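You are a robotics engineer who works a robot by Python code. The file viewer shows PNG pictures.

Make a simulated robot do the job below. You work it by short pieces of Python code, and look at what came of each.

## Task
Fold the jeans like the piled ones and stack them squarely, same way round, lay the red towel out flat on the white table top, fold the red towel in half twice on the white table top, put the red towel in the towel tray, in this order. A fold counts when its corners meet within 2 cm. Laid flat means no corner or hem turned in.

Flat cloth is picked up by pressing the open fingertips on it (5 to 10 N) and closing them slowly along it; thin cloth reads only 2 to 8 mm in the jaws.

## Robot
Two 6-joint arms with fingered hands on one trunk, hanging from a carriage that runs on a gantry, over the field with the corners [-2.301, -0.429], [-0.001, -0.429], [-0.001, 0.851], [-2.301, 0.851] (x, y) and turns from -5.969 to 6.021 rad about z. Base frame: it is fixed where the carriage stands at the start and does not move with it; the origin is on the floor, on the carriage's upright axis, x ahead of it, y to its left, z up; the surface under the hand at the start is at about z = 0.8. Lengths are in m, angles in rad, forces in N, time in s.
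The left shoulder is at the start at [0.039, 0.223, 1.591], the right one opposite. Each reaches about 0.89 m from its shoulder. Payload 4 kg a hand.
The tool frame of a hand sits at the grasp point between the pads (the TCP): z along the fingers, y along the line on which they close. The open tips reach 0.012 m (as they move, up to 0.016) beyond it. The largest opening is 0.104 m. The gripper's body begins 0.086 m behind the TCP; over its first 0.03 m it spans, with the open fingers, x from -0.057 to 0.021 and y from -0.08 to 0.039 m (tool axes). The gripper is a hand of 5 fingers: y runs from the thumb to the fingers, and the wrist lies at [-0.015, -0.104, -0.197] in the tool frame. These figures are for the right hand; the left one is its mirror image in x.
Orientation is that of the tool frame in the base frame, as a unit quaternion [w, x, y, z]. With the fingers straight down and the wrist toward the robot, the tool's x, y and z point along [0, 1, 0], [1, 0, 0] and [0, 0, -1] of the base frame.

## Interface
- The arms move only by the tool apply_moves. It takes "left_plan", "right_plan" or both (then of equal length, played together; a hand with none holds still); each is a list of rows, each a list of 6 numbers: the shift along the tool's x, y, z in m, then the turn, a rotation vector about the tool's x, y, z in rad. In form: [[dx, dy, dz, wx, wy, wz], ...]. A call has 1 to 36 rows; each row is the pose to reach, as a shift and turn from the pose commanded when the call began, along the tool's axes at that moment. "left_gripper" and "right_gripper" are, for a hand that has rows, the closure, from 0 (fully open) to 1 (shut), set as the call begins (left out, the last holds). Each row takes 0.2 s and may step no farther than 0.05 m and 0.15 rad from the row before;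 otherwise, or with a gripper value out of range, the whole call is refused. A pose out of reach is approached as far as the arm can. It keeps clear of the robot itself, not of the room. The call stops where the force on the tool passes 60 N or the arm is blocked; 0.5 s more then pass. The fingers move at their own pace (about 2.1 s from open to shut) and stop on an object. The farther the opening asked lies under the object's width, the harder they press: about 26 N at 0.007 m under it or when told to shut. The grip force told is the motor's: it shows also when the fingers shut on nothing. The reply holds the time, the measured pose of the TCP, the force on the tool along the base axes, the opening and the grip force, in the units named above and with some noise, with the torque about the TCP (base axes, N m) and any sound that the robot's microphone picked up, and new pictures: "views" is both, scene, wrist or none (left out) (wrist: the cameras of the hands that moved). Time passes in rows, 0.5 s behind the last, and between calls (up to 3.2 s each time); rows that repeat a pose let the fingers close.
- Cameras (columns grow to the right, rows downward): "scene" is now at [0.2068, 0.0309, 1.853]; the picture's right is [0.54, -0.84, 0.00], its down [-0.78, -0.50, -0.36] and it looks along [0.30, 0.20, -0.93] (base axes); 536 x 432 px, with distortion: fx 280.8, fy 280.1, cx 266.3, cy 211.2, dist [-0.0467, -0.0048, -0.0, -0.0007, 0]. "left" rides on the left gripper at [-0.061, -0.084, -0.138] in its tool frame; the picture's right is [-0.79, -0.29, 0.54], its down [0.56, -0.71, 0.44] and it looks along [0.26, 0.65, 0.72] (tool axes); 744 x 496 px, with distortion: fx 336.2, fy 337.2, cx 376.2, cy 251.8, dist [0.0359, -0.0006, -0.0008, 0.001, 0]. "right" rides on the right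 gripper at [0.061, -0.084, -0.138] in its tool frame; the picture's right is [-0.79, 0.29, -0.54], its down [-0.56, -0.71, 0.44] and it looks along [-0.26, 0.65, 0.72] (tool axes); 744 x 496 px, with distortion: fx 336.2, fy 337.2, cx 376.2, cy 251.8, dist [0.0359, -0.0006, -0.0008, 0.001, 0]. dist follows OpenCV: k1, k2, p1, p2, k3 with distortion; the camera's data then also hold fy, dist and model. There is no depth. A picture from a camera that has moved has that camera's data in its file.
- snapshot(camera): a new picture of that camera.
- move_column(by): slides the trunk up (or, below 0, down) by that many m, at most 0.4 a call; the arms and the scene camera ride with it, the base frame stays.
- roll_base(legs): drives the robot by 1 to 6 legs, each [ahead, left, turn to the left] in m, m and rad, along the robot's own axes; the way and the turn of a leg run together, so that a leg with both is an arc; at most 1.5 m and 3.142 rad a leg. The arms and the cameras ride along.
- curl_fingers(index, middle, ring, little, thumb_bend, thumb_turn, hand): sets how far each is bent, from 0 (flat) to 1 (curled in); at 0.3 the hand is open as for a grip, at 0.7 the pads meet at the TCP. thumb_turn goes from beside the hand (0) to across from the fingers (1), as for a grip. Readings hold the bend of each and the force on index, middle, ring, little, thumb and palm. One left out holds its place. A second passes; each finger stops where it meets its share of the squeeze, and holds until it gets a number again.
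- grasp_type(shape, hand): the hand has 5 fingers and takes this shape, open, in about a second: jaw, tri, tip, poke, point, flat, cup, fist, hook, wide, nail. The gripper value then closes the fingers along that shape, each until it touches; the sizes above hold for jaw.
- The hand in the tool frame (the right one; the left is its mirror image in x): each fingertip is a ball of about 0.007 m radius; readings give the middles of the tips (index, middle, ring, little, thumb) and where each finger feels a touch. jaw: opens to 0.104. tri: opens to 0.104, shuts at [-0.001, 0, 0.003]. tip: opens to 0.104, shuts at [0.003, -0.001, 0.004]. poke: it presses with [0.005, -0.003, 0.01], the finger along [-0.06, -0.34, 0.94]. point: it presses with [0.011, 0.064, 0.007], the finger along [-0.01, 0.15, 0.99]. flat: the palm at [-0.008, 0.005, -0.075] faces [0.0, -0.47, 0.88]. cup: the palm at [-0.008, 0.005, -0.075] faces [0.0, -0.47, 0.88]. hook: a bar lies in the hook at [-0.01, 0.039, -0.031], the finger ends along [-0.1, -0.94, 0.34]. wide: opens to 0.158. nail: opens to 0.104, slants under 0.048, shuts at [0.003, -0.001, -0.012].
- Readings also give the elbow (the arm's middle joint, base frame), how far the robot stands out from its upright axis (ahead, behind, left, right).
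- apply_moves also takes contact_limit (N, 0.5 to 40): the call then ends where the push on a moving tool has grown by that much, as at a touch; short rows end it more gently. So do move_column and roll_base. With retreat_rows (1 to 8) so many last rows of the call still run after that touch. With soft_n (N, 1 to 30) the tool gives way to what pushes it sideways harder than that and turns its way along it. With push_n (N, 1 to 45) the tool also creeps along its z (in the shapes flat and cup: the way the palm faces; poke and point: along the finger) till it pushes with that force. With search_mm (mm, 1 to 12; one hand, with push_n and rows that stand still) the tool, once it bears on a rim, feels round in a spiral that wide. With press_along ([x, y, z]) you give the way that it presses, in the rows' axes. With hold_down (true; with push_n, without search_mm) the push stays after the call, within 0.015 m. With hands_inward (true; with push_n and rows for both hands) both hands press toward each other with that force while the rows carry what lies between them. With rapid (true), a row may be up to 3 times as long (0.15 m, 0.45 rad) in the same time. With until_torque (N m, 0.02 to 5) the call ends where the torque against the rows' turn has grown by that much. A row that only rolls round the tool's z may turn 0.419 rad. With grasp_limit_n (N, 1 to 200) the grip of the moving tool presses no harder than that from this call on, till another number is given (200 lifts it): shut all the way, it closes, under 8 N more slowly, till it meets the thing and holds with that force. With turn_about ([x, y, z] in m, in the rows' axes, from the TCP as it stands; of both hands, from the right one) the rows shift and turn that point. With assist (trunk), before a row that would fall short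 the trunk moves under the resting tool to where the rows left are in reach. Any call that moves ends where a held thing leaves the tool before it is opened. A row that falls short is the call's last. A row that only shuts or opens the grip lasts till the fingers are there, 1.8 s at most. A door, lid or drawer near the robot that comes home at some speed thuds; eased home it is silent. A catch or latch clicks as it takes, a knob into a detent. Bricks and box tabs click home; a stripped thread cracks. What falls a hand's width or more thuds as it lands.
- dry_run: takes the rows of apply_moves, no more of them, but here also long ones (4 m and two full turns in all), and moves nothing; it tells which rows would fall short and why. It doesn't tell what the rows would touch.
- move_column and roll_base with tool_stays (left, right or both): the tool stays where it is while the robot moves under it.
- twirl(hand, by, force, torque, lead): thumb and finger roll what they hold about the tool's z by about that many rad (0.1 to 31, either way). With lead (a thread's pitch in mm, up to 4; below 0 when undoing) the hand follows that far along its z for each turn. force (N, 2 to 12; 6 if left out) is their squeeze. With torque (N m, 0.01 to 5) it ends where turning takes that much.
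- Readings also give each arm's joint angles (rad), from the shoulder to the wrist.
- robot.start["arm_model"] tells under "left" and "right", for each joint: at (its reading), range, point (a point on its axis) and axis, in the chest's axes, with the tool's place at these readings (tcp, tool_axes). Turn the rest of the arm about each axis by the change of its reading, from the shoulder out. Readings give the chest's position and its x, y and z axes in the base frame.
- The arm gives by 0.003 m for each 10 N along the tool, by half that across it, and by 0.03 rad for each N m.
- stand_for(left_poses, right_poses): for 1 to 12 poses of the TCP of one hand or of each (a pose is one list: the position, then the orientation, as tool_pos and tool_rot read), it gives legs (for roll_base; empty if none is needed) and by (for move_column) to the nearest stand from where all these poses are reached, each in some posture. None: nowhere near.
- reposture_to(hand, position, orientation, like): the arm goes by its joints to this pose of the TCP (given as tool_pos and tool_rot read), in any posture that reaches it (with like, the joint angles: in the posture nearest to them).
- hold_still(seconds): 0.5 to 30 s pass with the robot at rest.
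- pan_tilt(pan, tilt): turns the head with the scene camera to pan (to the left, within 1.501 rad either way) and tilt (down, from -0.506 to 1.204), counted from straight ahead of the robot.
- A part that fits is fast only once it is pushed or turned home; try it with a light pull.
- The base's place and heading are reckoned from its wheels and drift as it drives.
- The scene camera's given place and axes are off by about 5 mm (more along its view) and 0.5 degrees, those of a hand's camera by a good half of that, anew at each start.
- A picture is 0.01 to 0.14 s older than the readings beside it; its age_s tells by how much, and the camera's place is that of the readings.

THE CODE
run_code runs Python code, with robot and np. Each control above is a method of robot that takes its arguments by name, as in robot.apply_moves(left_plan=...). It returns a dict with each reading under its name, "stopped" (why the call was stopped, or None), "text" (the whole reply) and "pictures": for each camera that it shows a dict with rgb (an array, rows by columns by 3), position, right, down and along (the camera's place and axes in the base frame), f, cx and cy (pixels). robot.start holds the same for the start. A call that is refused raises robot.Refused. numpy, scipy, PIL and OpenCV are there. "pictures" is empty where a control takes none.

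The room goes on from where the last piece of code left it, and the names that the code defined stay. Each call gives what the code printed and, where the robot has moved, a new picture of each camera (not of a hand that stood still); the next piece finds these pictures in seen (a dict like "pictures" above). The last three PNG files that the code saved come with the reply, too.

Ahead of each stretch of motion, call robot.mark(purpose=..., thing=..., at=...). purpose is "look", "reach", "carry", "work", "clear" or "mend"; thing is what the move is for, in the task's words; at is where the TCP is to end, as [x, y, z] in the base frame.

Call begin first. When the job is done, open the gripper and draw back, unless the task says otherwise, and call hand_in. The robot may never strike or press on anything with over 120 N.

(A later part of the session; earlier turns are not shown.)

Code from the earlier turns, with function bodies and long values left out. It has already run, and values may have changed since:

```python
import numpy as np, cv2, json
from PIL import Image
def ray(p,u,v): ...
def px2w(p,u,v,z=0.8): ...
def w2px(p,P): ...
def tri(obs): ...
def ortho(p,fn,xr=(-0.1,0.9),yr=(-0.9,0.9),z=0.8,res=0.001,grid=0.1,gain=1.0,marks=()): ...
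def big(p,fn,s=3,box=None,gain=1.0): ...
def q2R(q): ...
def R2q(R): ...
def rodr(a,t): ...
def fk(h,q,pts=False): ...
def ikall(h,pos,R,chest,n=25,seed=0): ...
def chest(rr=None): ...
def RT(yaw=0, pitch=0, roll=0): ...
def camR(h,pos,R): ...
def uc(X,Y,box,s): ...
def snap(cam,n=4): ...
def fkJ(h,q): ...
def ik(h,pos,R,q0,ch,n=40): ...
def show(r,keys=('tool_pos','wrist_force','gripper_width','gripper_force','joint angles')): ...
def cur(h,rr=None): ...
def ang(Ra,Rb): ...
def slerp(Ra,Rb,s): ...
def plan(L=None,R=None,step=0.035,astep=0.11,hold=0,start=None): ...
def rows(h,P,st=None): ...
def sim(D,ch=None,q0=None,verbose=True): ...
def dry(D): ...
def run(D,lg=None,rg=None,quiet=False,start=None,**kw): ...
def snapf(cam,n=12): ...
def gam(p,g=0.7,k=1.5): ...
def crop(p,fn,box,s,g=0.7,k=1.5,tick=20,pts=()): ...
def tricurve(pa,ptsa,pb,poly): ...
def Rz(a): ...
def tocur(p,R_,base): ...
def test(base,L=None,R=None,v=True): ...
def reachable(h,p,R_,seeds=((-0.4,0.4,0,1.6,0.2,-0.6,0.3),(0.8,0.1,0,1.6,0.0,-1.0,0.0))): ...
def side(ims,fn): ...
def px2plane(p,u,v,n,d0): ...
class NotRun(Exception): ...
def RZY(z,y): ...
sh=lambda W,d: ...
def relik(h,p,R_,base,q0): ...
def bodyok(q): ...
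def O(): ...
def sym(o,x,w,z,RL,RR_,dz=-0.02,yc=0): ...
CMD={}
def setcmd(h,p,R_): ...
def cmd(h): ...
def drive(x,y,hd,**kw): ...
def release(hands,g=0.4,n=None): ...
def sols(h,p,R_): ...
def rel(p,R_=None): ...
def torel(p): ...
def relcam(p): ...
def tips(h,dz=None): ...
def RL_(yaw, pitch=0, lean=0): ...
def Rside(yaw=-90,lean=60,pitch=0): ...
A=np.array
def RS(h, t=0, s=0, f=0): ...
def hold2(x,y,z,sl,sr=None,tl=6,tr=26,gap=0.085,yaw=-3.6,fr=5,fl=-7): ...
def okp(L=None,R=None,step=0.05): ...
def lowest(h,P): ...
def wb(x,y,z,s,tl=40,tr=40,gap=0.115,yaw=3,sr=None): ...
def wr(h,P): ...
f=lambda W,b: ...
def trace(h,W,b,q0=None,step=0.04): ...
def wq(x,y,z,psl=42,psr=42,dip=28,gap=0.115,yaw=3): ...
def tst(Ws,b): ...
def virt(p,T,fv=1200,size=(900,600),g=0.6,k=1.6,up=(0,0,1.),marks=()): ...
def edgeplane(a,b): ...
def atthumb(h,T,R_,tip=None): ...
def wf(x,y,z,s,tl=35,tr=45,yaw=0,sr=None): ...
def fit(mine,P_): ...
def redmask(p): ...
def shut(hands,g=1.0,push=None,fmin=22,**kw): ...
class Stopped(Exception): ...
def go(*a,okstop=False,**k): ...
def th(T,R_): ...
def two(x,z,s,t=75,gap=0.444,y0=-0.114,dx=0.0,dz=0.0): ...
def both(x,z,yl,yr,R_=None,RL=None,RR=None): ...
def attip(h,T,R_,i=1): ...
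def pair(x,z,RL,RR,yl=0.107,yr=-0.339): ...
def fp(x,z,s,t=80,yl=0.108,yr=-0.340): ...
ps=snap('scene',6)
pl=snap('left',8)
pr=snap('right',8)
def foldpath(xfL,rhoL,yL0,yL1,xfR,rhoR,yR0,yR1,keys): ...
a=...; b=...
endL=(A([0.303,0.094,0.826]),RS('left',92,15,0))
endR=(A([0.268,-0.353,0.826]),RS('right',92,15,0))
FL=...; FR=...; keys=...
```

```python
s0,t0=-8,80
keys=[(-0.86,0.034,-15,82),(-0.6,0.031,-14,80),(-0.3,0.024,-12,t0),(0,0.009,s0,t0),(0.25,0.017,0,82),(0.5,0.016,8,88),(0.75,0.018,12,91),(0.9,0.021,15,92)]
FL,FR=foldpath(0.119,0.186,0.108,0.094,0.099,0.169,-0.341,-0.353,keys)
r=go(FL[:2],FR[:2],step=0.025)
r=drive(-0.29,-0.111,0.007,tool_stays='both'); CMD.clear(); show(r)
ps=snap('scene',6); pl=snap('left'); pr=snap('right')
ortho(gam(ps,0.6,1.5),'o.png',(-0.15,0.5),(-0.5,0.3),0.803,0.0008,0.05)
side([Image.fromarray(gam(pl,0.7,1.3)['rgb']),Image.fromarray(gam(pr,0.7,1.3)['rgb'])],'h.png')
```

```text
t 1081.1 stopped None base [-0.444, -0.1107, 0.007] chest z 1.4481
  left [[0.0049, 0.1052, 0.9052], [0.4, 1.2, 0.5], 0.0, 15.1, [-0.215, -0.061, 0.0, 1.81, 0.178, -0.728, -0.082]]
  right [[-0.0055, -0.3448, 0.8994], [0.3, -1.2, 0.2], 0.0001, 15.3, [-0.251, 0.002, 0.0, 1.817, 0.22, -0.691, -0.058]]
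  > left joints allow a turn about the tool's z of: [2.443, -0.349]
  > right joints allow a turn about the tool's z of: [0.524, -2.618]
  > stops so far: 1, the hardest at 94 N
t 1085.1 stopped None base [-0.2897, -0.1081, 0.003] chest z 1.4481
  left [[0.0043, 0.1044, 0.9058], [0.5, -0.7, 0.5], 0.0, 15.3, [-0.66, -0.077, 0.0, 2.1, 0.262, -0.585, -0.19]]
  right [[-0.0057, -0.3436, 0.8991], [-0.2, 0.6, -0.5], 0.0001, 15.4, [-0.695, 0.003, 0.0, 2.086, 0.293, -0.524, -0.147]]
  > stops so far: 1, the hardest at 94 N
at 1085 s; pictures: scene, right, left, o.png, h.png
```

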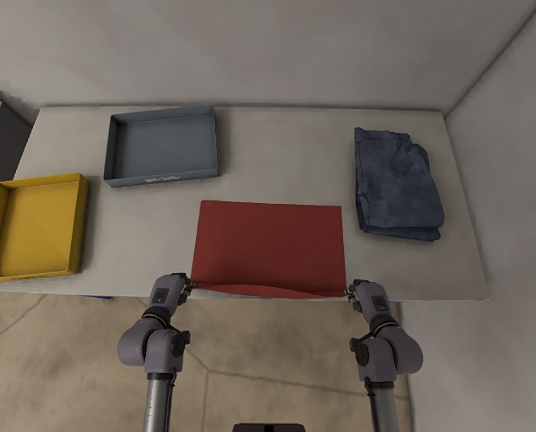

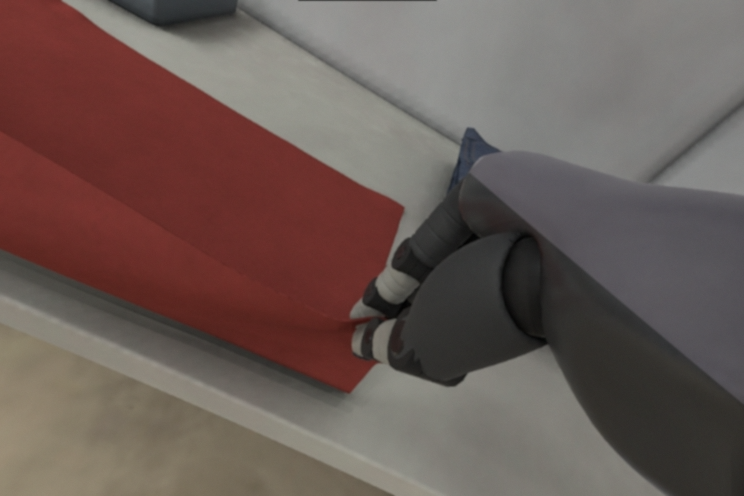

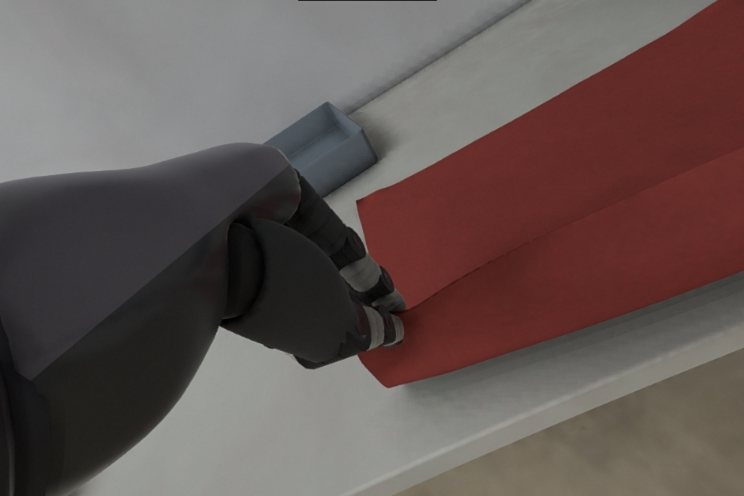

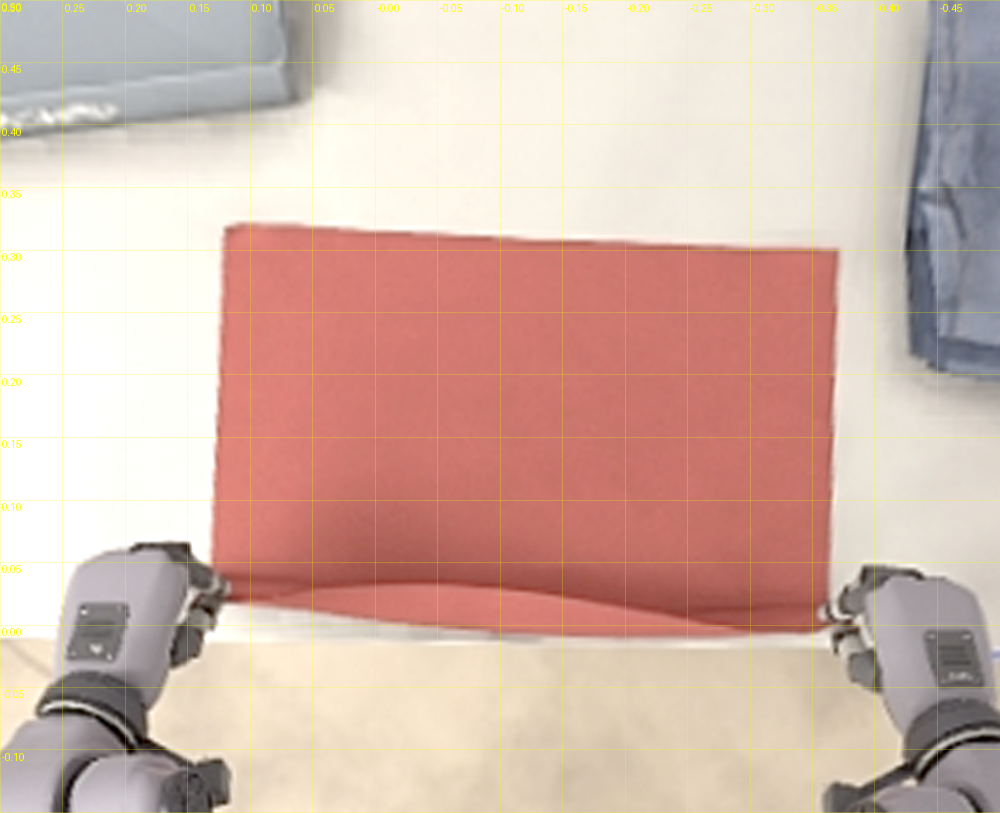

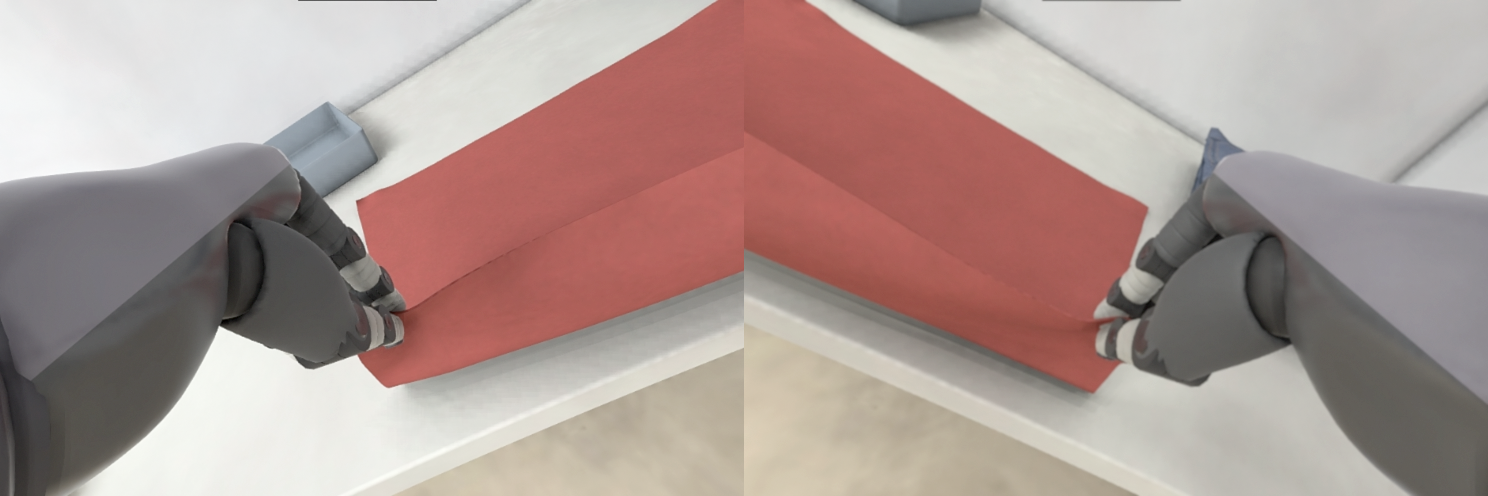

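```python
FL,FR=foldpath(0.119,0.186,0.112,0.097,0.099,0.169,-0.343,-0.355,keys)
r=go(FL[2:6],FR[2:6],step=0.022)
ps=snap('scene',6); pl=snap('left'); pr=snap('right')
ortho(gam(ps,0.6,1.5),'o.png',(-0.05,0.5),(-0.5,0.3),0.803,0.0008,0.05)
side([Image.fromarray(gam(pl,0.7,1.3)['rgb']),Image.fromarray(gam(pr,0.7,1.3)['rgb'])],'h.png')
```

```text
t 1089.0 stopped None base [-0.2897, -0.1081, 0.003] chest z 1.4481
  left [[0.2121, 0.1, 0.9127], [0.7, -1.5, 0.1], 0.0, 15.0, [0.136, -0.141, 0.0, 1.557, -0.108, -1.187, 0.007]]
  right [[0.1838, -0.3519, 0.9027], [0.5, 1.7, 0.3], 0.0001, 14.9, [0.047, -0.065, 0.0, 1.648, -0.035, -1.185, 0.012]]
  > left joints allow a turn about the tool's z of: [2.094, -0.175]
  > right joints allow a turn about the tool's z of: [0.524, -2.269]
  > stops so far: 1, the hardest at 94 N
at 1089 s; pictures: scene, right, left, o.png, h.png
```

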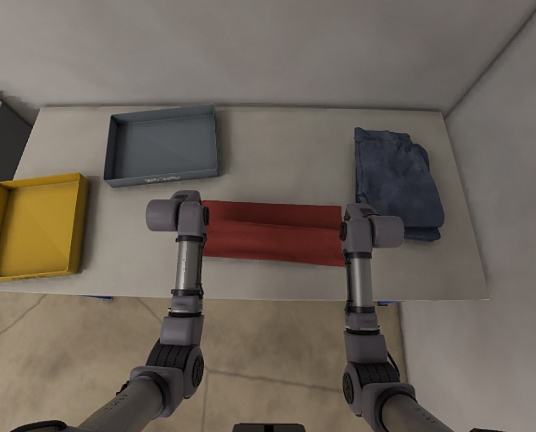

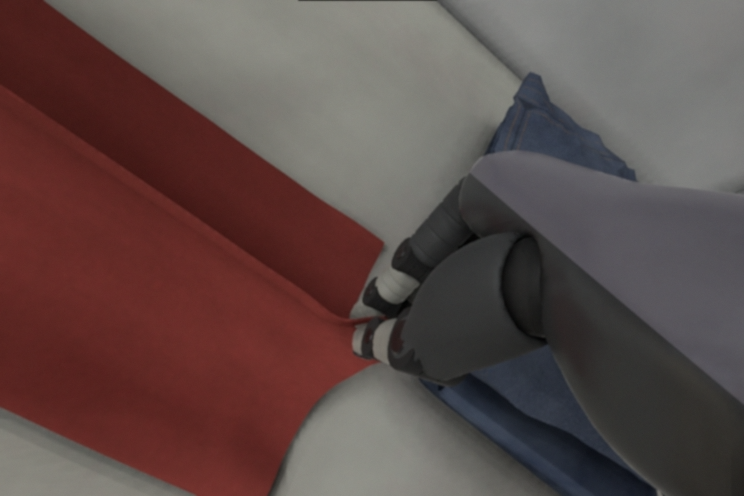

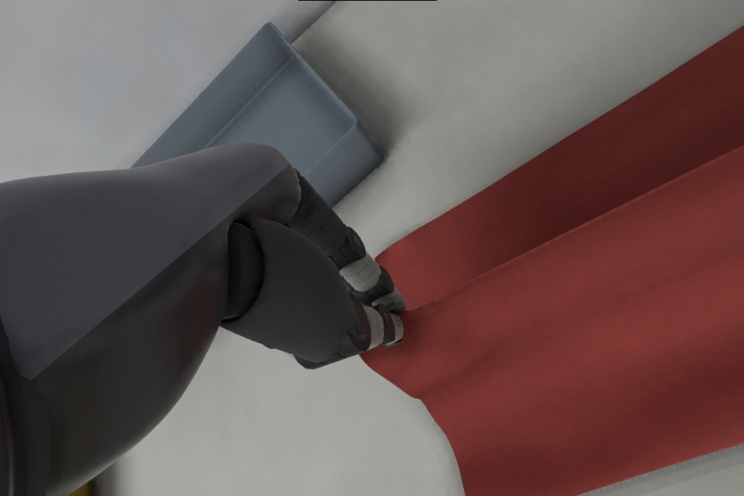

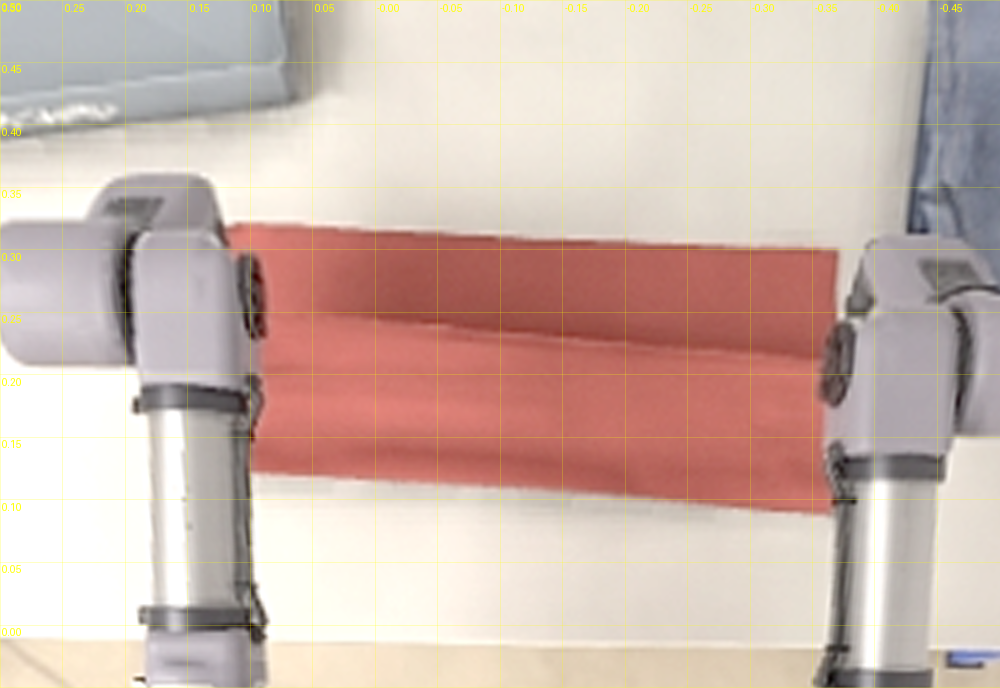

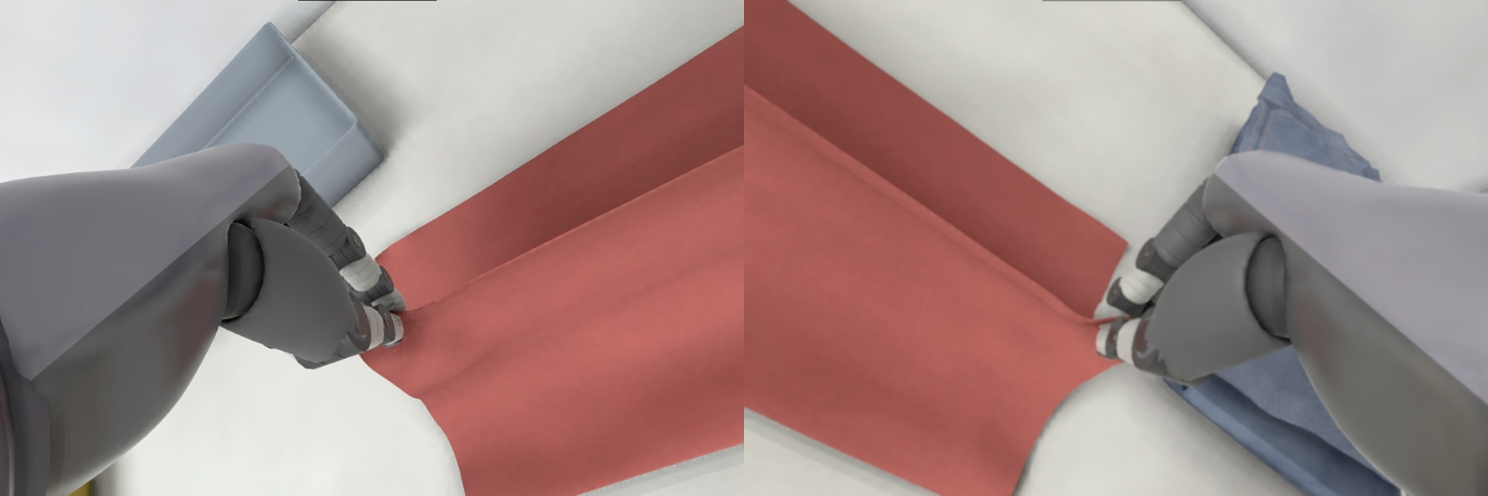

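```python
r=go(FL[6:8],FR[6:8],step=0.02,hold=1)
ps=snap('scene',6); pl=snap('left'); pr=snap('right')
ortho(gam(ps,0.6,1.5),'o.png',(-0.05,0.5),(-0.5,0.3),0.803,0.0008,0.05)
side([Image.fromarray(gam(pl,0.7,1.3)['rgb']),Image.fromarray(gam(pr,0.7,1.3)['rgb'])],'h.png')
side([ortho(gam(pl,0.8,1.3),None,(0.15,0.4),(-0.1,0.2),0.804,0.0004,0.02),ortho(gam(pr,0.8,1.3),None,(0.15,0.4),(-0.45,-0.15),0.804,0.0004,0.02)],'c.png')
```

```text
t 1091.0 stopped None base [-0.2897, -0.1081, 0.003] chest z 1.4481
  left [[0.2876, 0.0974, 0.8418], [0.5, -2.7, -0.7], 0.0, 15.1, [0.506, -0.119, 0.0, 0.799, -0.178, -0.93, 0.098]]
  right [[0.2524, -0.3553, 0.8416], [0.3, 1.9, -0.1], 0.0001, 15.1, [0.356, -0.063, 0.0, 1.049, -0.112, -1.019, 0.042]]
  > left joints allow a turn about the tool's z of: [0.698, -0.873]
  > right joints allow a turn about the tool's z of: [1.222, -1.047]
  > stops so far: 1, the hardest at 94 N
at 1091 s; pictures: scene, right, left, o.png, h.png, c.png
```

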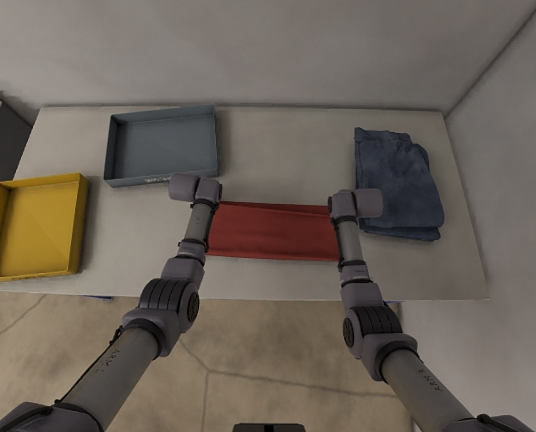

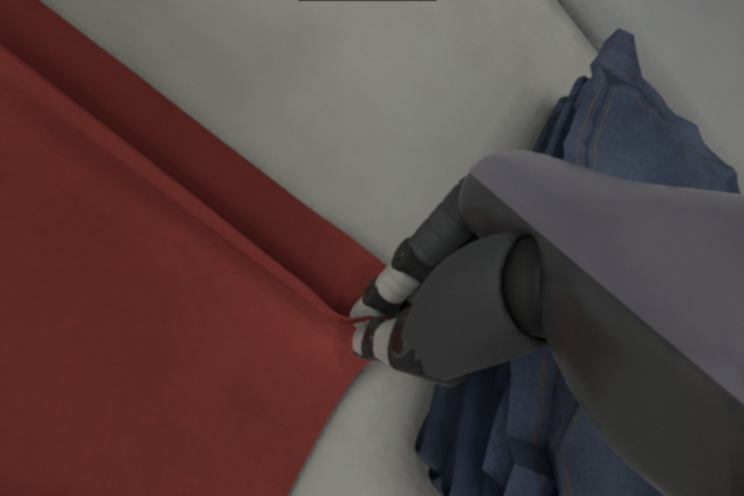

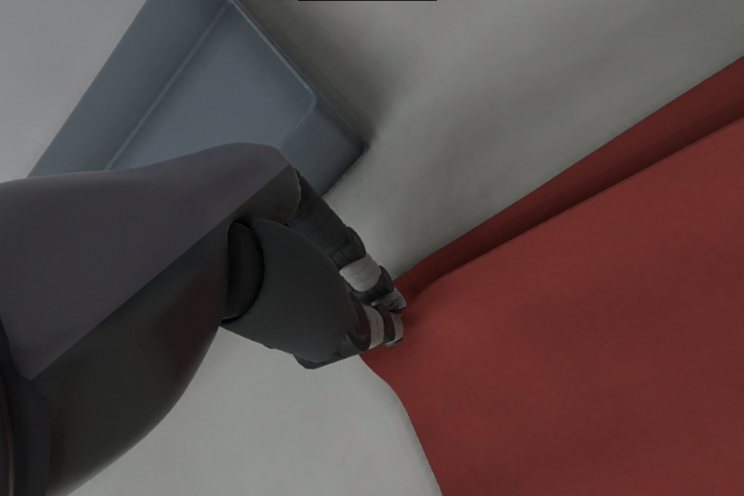

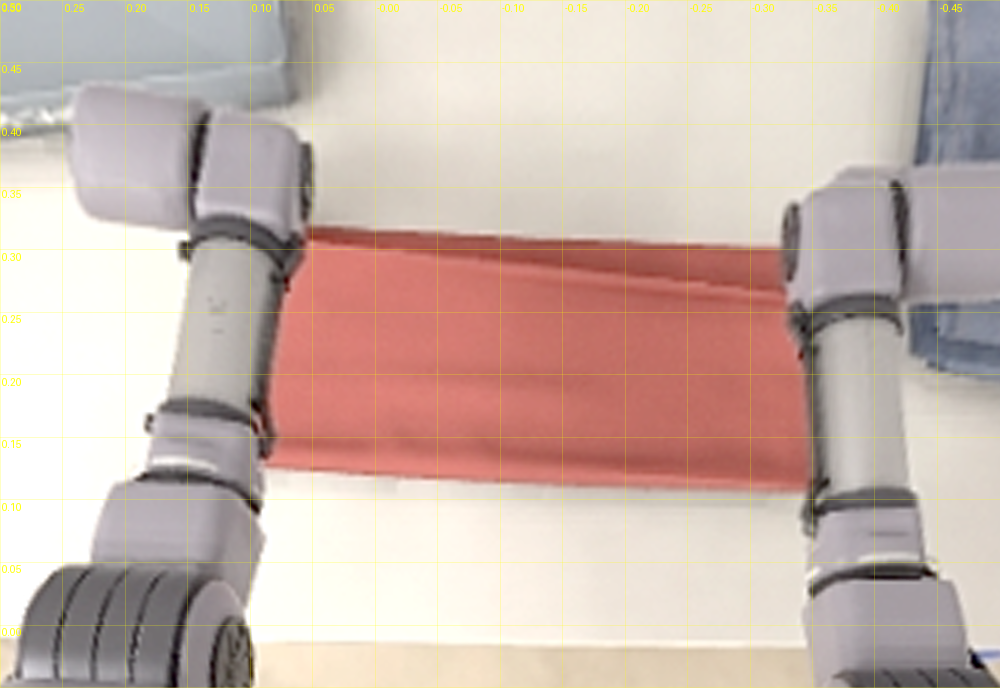

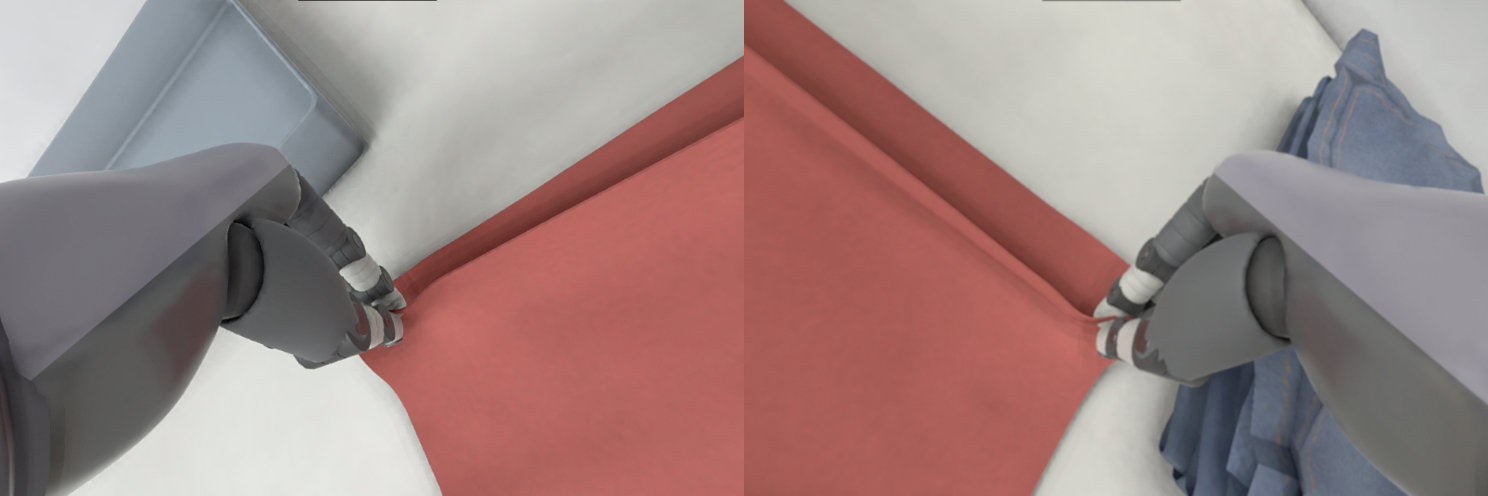

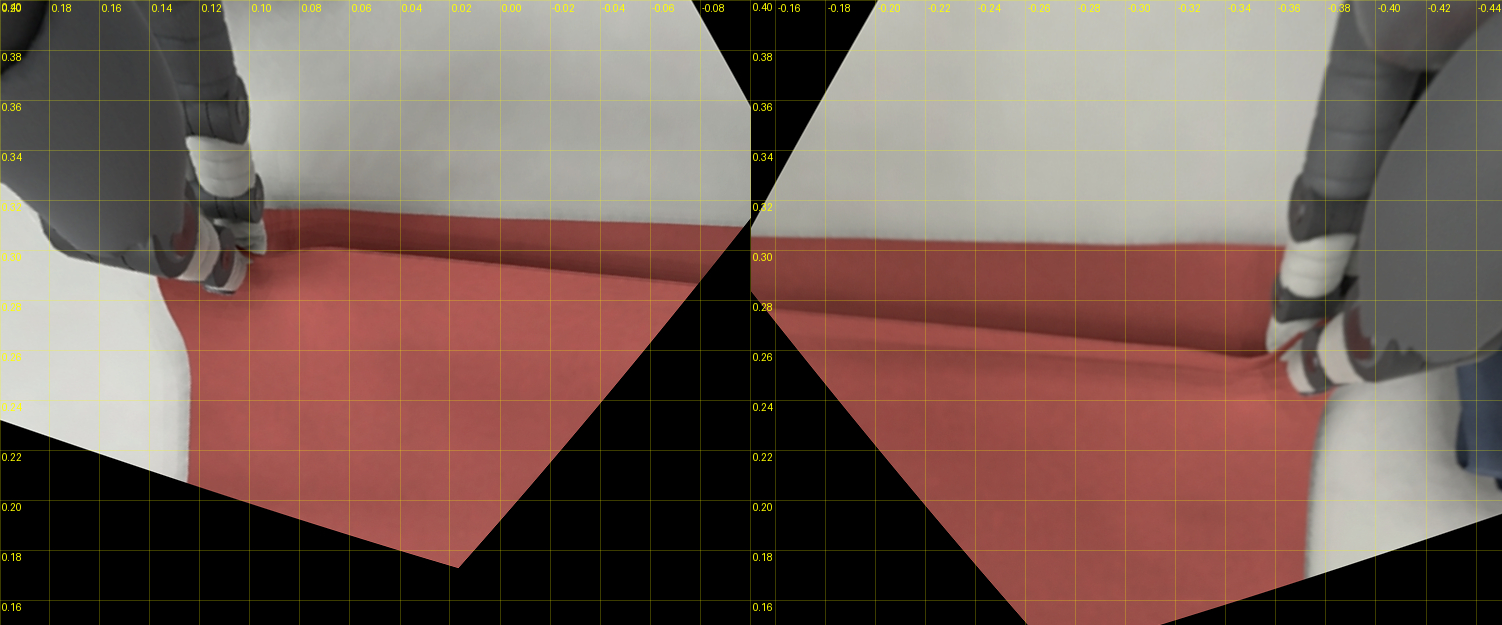

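```python
for sL,sR in ((15,30),(20,35),(25,40)):
    L=[(A([0.299,0.097,0.833]),RS('left',92,(15+sL)/2,0)),(A([0.306,0.096,0.826]),RS('left',92,sL,0))]
    R=[(A([0.268,-0.354,0.833]),RS('right',92,(15+sR)/2,0)),(A([0.277,-0.354,0.826]),RS('right',92,sR,0))]
    L2=(A([0.33,0.096,0.84]),RS('left',92,sL,0)); R2=(A([0.305,-0.354,0.84]),RS('right',92,sR,0))
    print(sL,sR,okp(L,R)[:150],'|',okp(L+[L2],R+[R2])[:150], lowest('right',R[-1]))
```

```text
15 30 right hand would fall short: row 2 (row 2: the arm is stretched; short by 0.003 m and 0.035 rad; the last pose is in reach with the trunk moved by -0. | right hand would fall short: row 3 (row 3: the arm is stretched; short by 0.034 m and 0.017 rad; the last pose is in reach with the trunk moved by -0. [0.81  0.81  0.814 0.824 0.818 0.822 0.832 0.864 0.895]
20 35 right hand would fall short: row 3 (row 3: the arm is stretched; short by 0.007 m and 0.105 rad; the last pose is in reach with the trunk moved by -0. | left hand would fall short: row 3 (row 3: the arm is stretched; short by 0.023 m and 0.017 rad; the last pose is in reach with the trunk moved by -0.1 [0.81  0.81  0.813 0.823 0.814 0.818 0.828 0.859 0.889]
25 40 left hand would fall short: row 3 (row 3: the arm is stretched; short by 0.008 m and 0.052 rad; the last pose is in reach with the trunk moved by -0.1 | left hand would fall short: row 3, 4 (row 3: the arm is stretched; short by 0.006 m and 0.052 rad; the last pose is in reach with the trunk moved by - [0.809 0.81  0.813 0.822 0.811 0.814 0.824 0.853 0.882]
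at 1091 s; pictures: scene
```

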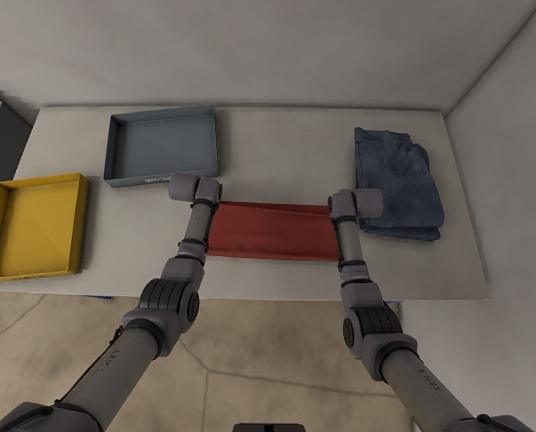

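```python
r=drive(-0.20,-0.115,0.0,tool_stays='both'); CMD.clear(); show(r)
sL,sR=22,35
L=[(A([0.299,0.097,0.833]),RS('left',92,(15+sL)/2,0)),(A([0.306,0.096,0.826]),RS('left',92,sL,0))]
R=[(A([0.268,-0.354,0.833]),RS('right',92,(15+sR)/2,0)),(A([0.277,-0.354,0.826]),RS('right',92,sR,0))]
L2=(A([0.33,0.096,0.84]),RS('left',92,sL,0)); R2=(A([0.305,-0.354,0.84]),RS('right',92,sR,0))
print(okp(L+[L2],R+[R2])[:150])
r=go(L,R,step=0.012,astep=0.07,hold=1)
ps=snap('scene',6); pl=snap('left'); pr=snap('right')
ortho(gam(ps,0.6,1.5),'o.png',(-0.05,0.5),(-0.5,0.3),0.803,0.0008,0.05)
side([Image.fromarray(gam(pl,0.7,1.3)['rgb']),Image.fromarray(gam(pr,0.7,1.3)['rgb'])],'h.png')
side([ortho(gam(pl,0.8,1.3),None,(0.15,0.4),(-0.1,0.2),0.804,0.0004,0.02),ortho(gam(pr,0.8,1.3),None,(0.15,0.4),(-0.45,-0.15),0.804,0.0004,0.02)],'c.png')
```

```text
t 1093.5 stopped None base [-0.1995, -0.1197, 0.004] chest z 1.4475
  left [[0.2853, 0.0986, 0.8413], [0.1, -2.0, -0.4], 0.0, 15.4, [0.18, -0.133, 0.0, 1.288, -0.175, -1.087, 0.031]]
  right [[0.251, -0.3544, 0.8407], [0.8, 1.9, -0.9], 0.0001, 15.1, [0.073, -0.098, 0.0, 1.426, -0.136, -1.117, 0.007]]
  > stops so far: 1, the hardest at 94 N
every row is in reach
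t 1095.9 stopped None base [-0.1994, -0.1197, 0.004] chest z 1.4475
  left [[0.307, 0.0952, 0.827], [0.8, -1.5, 0.2], 0.0, 14.8, [0.342, -0.12, 0.0, 1.025, -0.168, -1.11, 0.061]]
  right [[0.2762, -0.3545, 0.8271], [0.6, 1.1, 0.3], 0.0001, 15.7, [0.421, -0.072, 0.0, 0.918, -0.093, -1.304, 0.031]]
  > left joints allow a turn about the tool's z of: [1.047, -1.047]
  > right joints allow a turn about the tool's z of: [0.873, -0.698]
  > stops so far: 1, the hardest at 94 N
at 1096 s; pictures: scene, right, left, o.png, h.png, c.png
```

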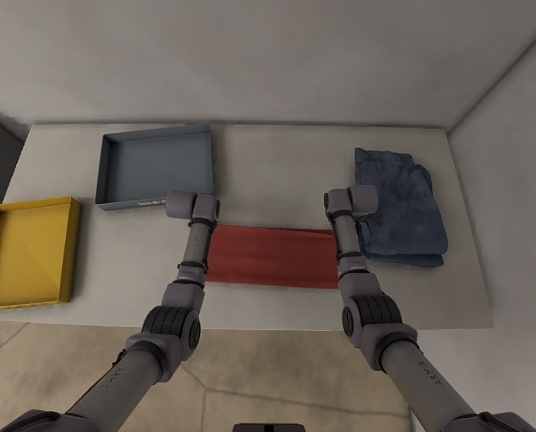

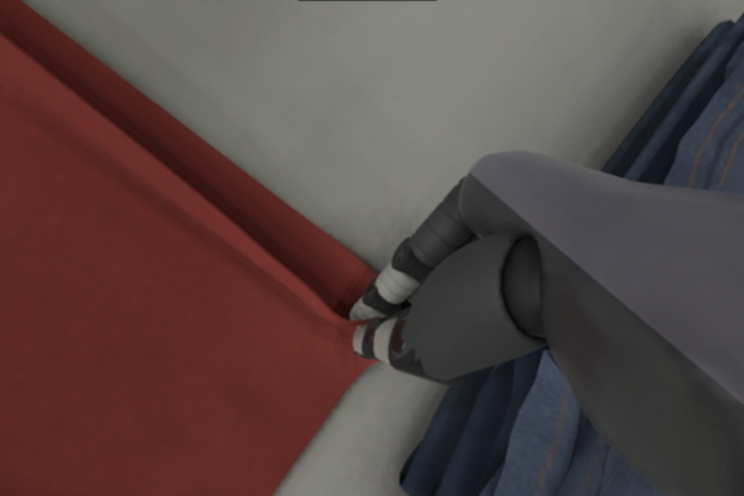

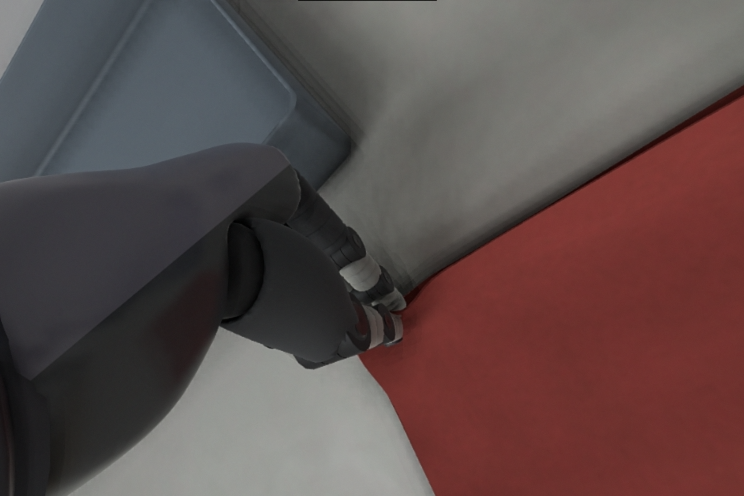

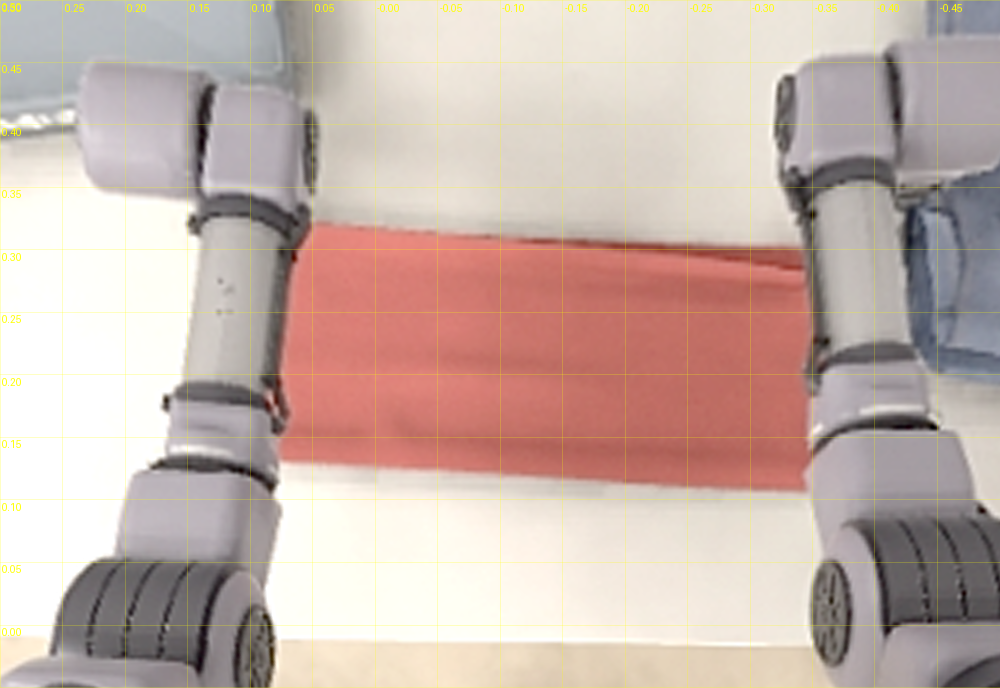

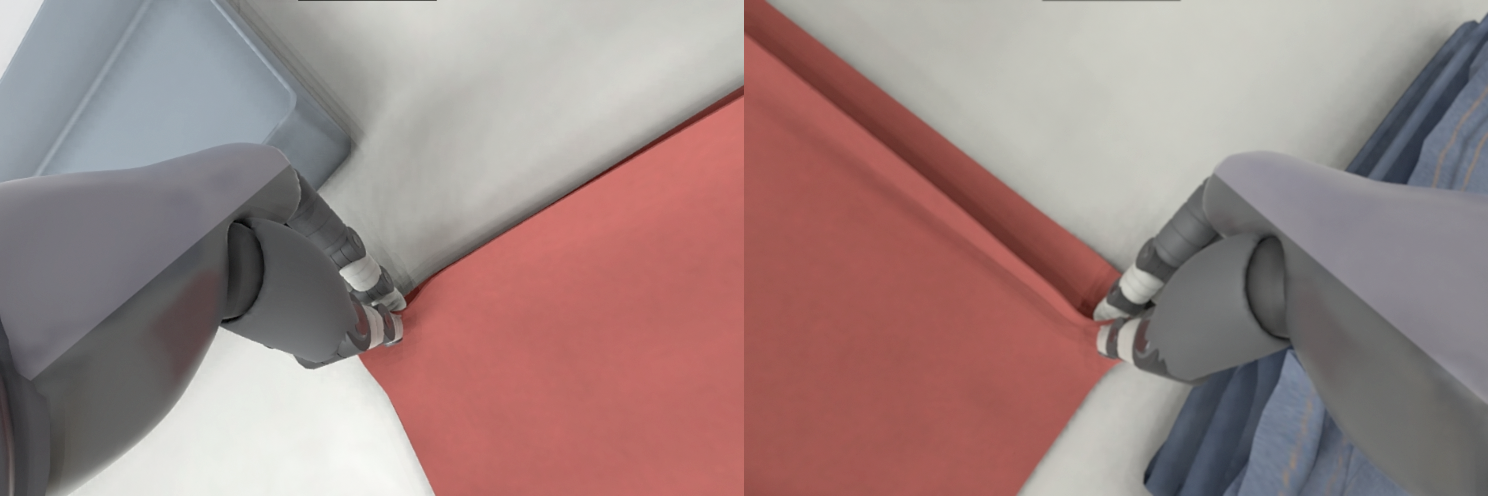

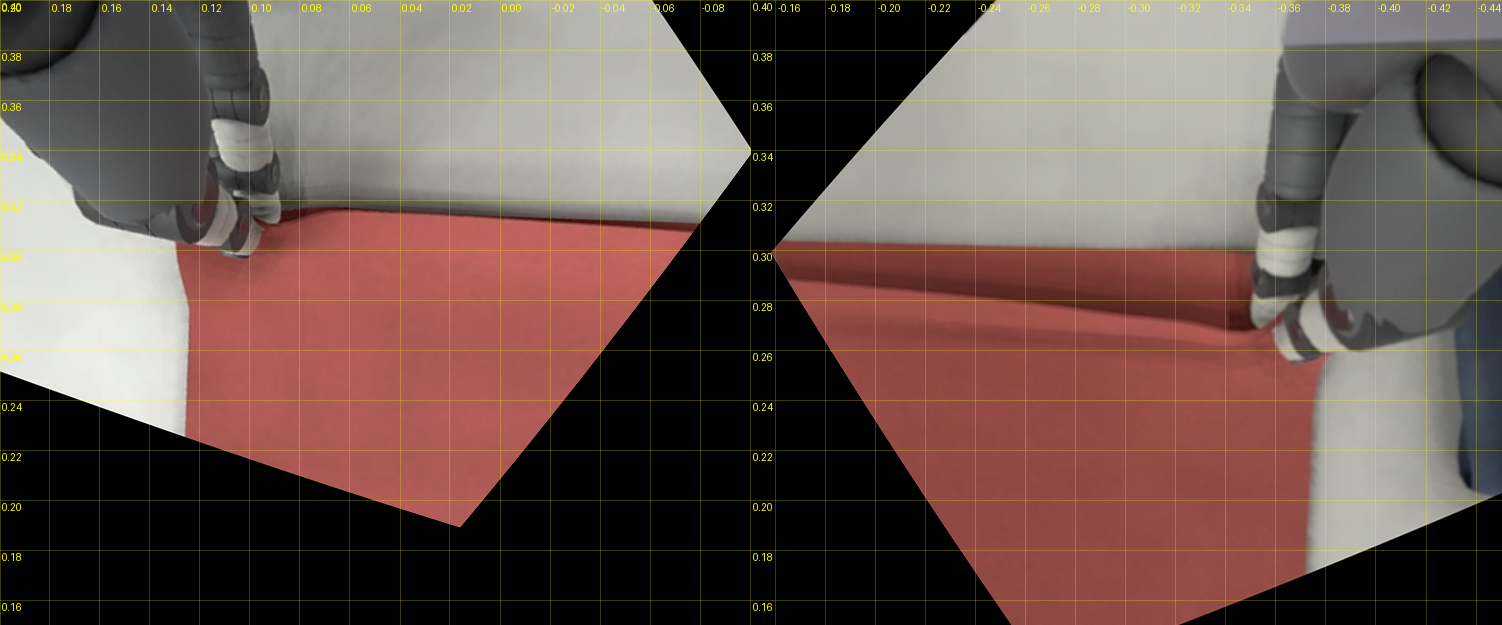

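```python
R=[(A([0.284,-0.354,0.825]),RS('right',92,35,0))]
r=go(None,R,step=0.004)
robot.mark(purpose='clear',thing='red towel',at=[0.325,0.096,0.83])
L=[(A([0.306+0.018*k/6,0.096,0.826-0.002*k/6]),RS('left',92,22-22*k/6,0)) for k in range(1,7)]
R=[(A([0.284+0.024*k/6,-0.353,0.825-0.002*k/6]),RS('right',92,35-35*k/6,0)) for k in range(1,7)]
r=go(L,R,step=0.02,astep=0.11,hold=1,lg=0.66,rg=0.66)
pl=snap('left'); pr=snap('right')
side([Image.fromarray(gam(pl,0.7,1.3)['rgb']),Image.fromarray(gam(pr,0.7,1.3)['rgb'])],'h.png')
side([ortho(gam(pl,0.8,1.3),None,(0.15,0.4),(-0.1,0.2),0.805,0.0004,0.02),ortho(gam(pr,0.8,1.3),None,(0.15,0.4),(-0.45,-0.15),0.805,0.0004,0.02)],'c.png')
print(np.round(tips('left'),3)); print(np.round(tips('right'),3))
```

```text
t 1096.7 stopped None base [-0.1993, -0.1197, 0.004] chest z 1.4475
  left [[0.3073, 0.0953, 0.8272], [0.0, -0.9, 1.2], 0.0, 14.8, [0.342, -0.12, 0.0, 1.025, -0.168, -1.108, 0.061]]
  right [[0.2839, -0.3535, 0.8251], [0.2, 1.2, 0.4], 0.0001, 15.0, [0.452, -0.072, 0.0, 0.864, -0.091, -1.283, 0.035]]
  > right joints allow a turn about the tool's z of: [0.873, -0.698]
  > stops so far: 1, the hardest at 94 N
t 1098.6 stopped None base [-0.1993, -0.1197, 0.004] chest z 1.4475
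  left [[0.3249, 0.0959, 0.8236], [-0.2, 0.0, 0.8], 0.0368, 0.0, [0.155, -0.133, 0.0, 1.182, -0.227, -0.695, 0.087]]
  right [[0.3081, -0.3524, 0.8235], [0.5, 1.0, -0.7], 0.0357, 0.1, [0.101, -0.089, 0.0, 1.26, -0.161, -0.721, 0.058]]
  > left joints allow a turn about the tool's z of: [1.571, -0.349]
  > right joints allow a turn about the tool's z of: [0.698, -1.745]
  > stops so far: 1, the hardest at 94 N
[[0.351 0.088 0.82 ]
 [0.35  0.106 0.821]
 [0.35  0.124 0.824]
 [0.349 0.144 0.838]
 [0.299 0.096 0.82 ]]
[[ 0.333 -0.344  0.819]
 [ 0.333 -0.362  0.82 ]
 [ 0.333 -0.381  0.825]
 [ 0.333 -0.4    0.837]
 [ 0.282 -0.353  0.82 ]]
at 1099 s; pictures: scene, right, left, h.png, c.png
```

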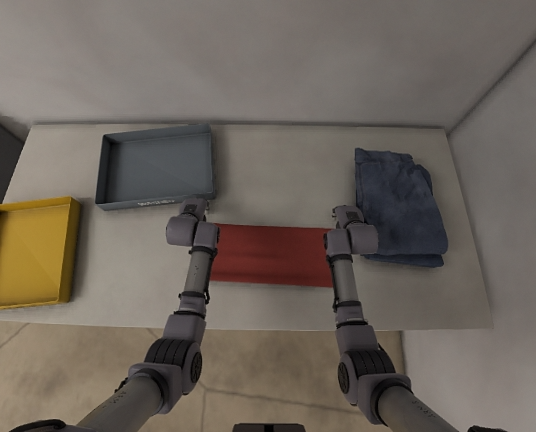

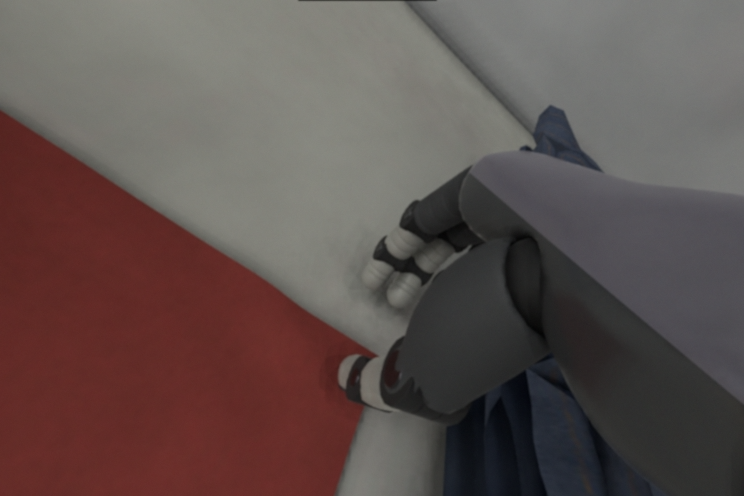

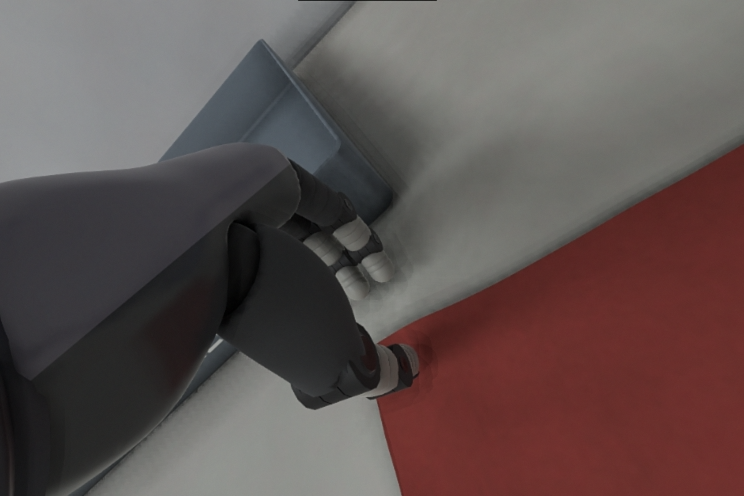

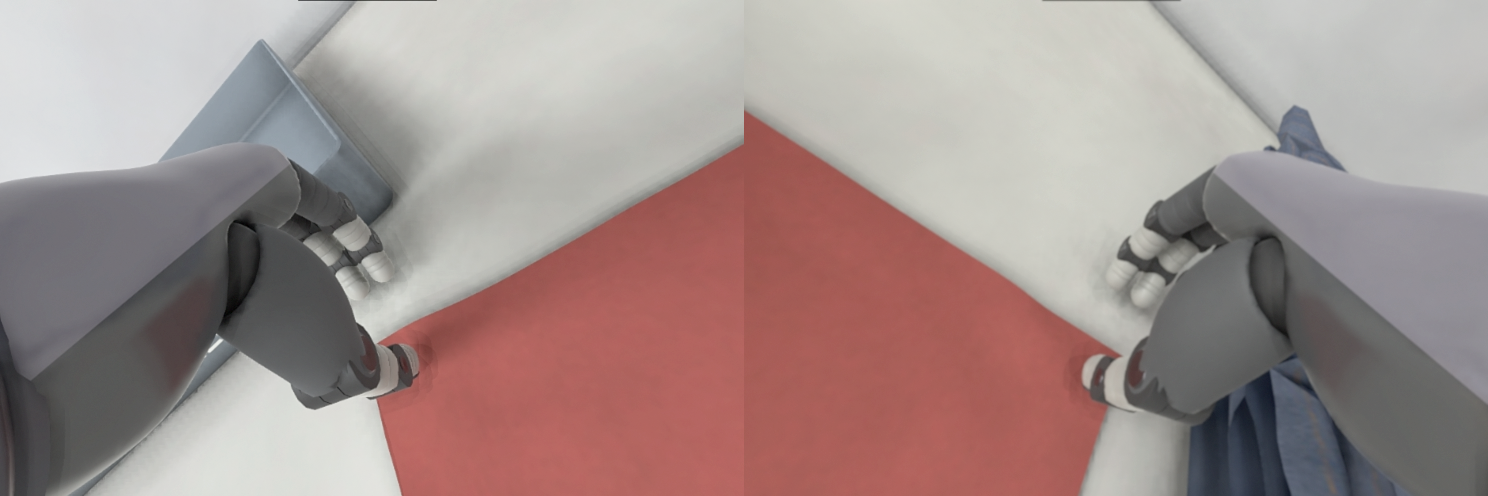

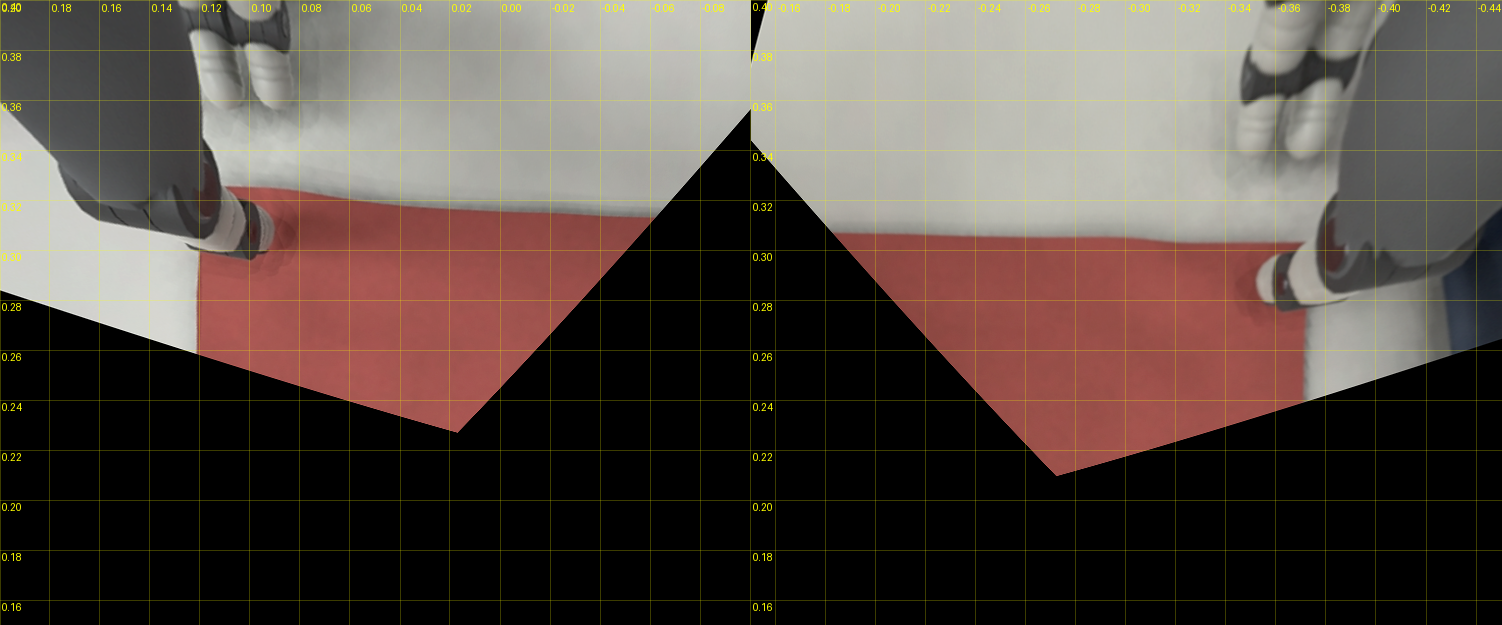

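```python
L=[(A([0.322,0.097,0.85]),RT(0,0)),(A([0.27,0.11,0.89]),RT(0,4)),(A([0.17,0.12,0.90]),RT(0,6))]
R=[(A([0.305,-0.35,0.85]),RT(0,0)),(A([0.255,-0.345,0.90]),RT(0,4)),(A([0.15,-0.345,0.91]),RT(0,6))]
print(okp(L,R))
r=go(L,R,step=0.035,hold=3,lg=0.3,rg=0.3)
ps=snap('scene',6); pl=snap('left'); pr=snap('right')
ortho(gam(ps,0.6,1.5),'o.png',(-0.05,0.5),(-0.5,0.3),0.803,0.0008,0.05)
side([Image.fromarray(gam(pl,0.7,1.3)['rgb']),Image.fromarray(gam(pr,0.7,1.3)['rgb'])],'h.png')
side([ortho(gam(pl,0.8,1.3),None,(0.05,0.4),(-0.15,0.2),0.805,0.0005,0.02),ortho(gam(pr,0.8,1.3),None,(0.05,0.4),(-0.45,-0.1),0.805,0.0005,0.02)],'c.png')
```

```text
every row is in reach
t 1100.6 stopped None base [-0.1993, -0.1197, 0.004] chest z 1.4475
  left [[0.1705, 0.1191, 0.9003], [-1.2, -0.7, -0.1], 0.0712, 0.1, [-0.379, -0.131, 0.0, 1.948, -0.08, -0.82, -0.066]]
  right [[0.1503, -0.3457, 0.9102], [0.4, 0.4, 0.7], 0.0734, 0.1, [-0.443, -0.183, 0.0, 2.025, -0.096, -0.831, -0.101]]
  > left joints allow a turn about the tool's z of: [2.094, -0.175]
  > right joints allow a turn about the tool's z of: [0.0, -2.094]
  > stops so far: 1, the hardest at 94 N
at 1101 s; pictures: scene, right, left, o.png, h.png, c.png
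```

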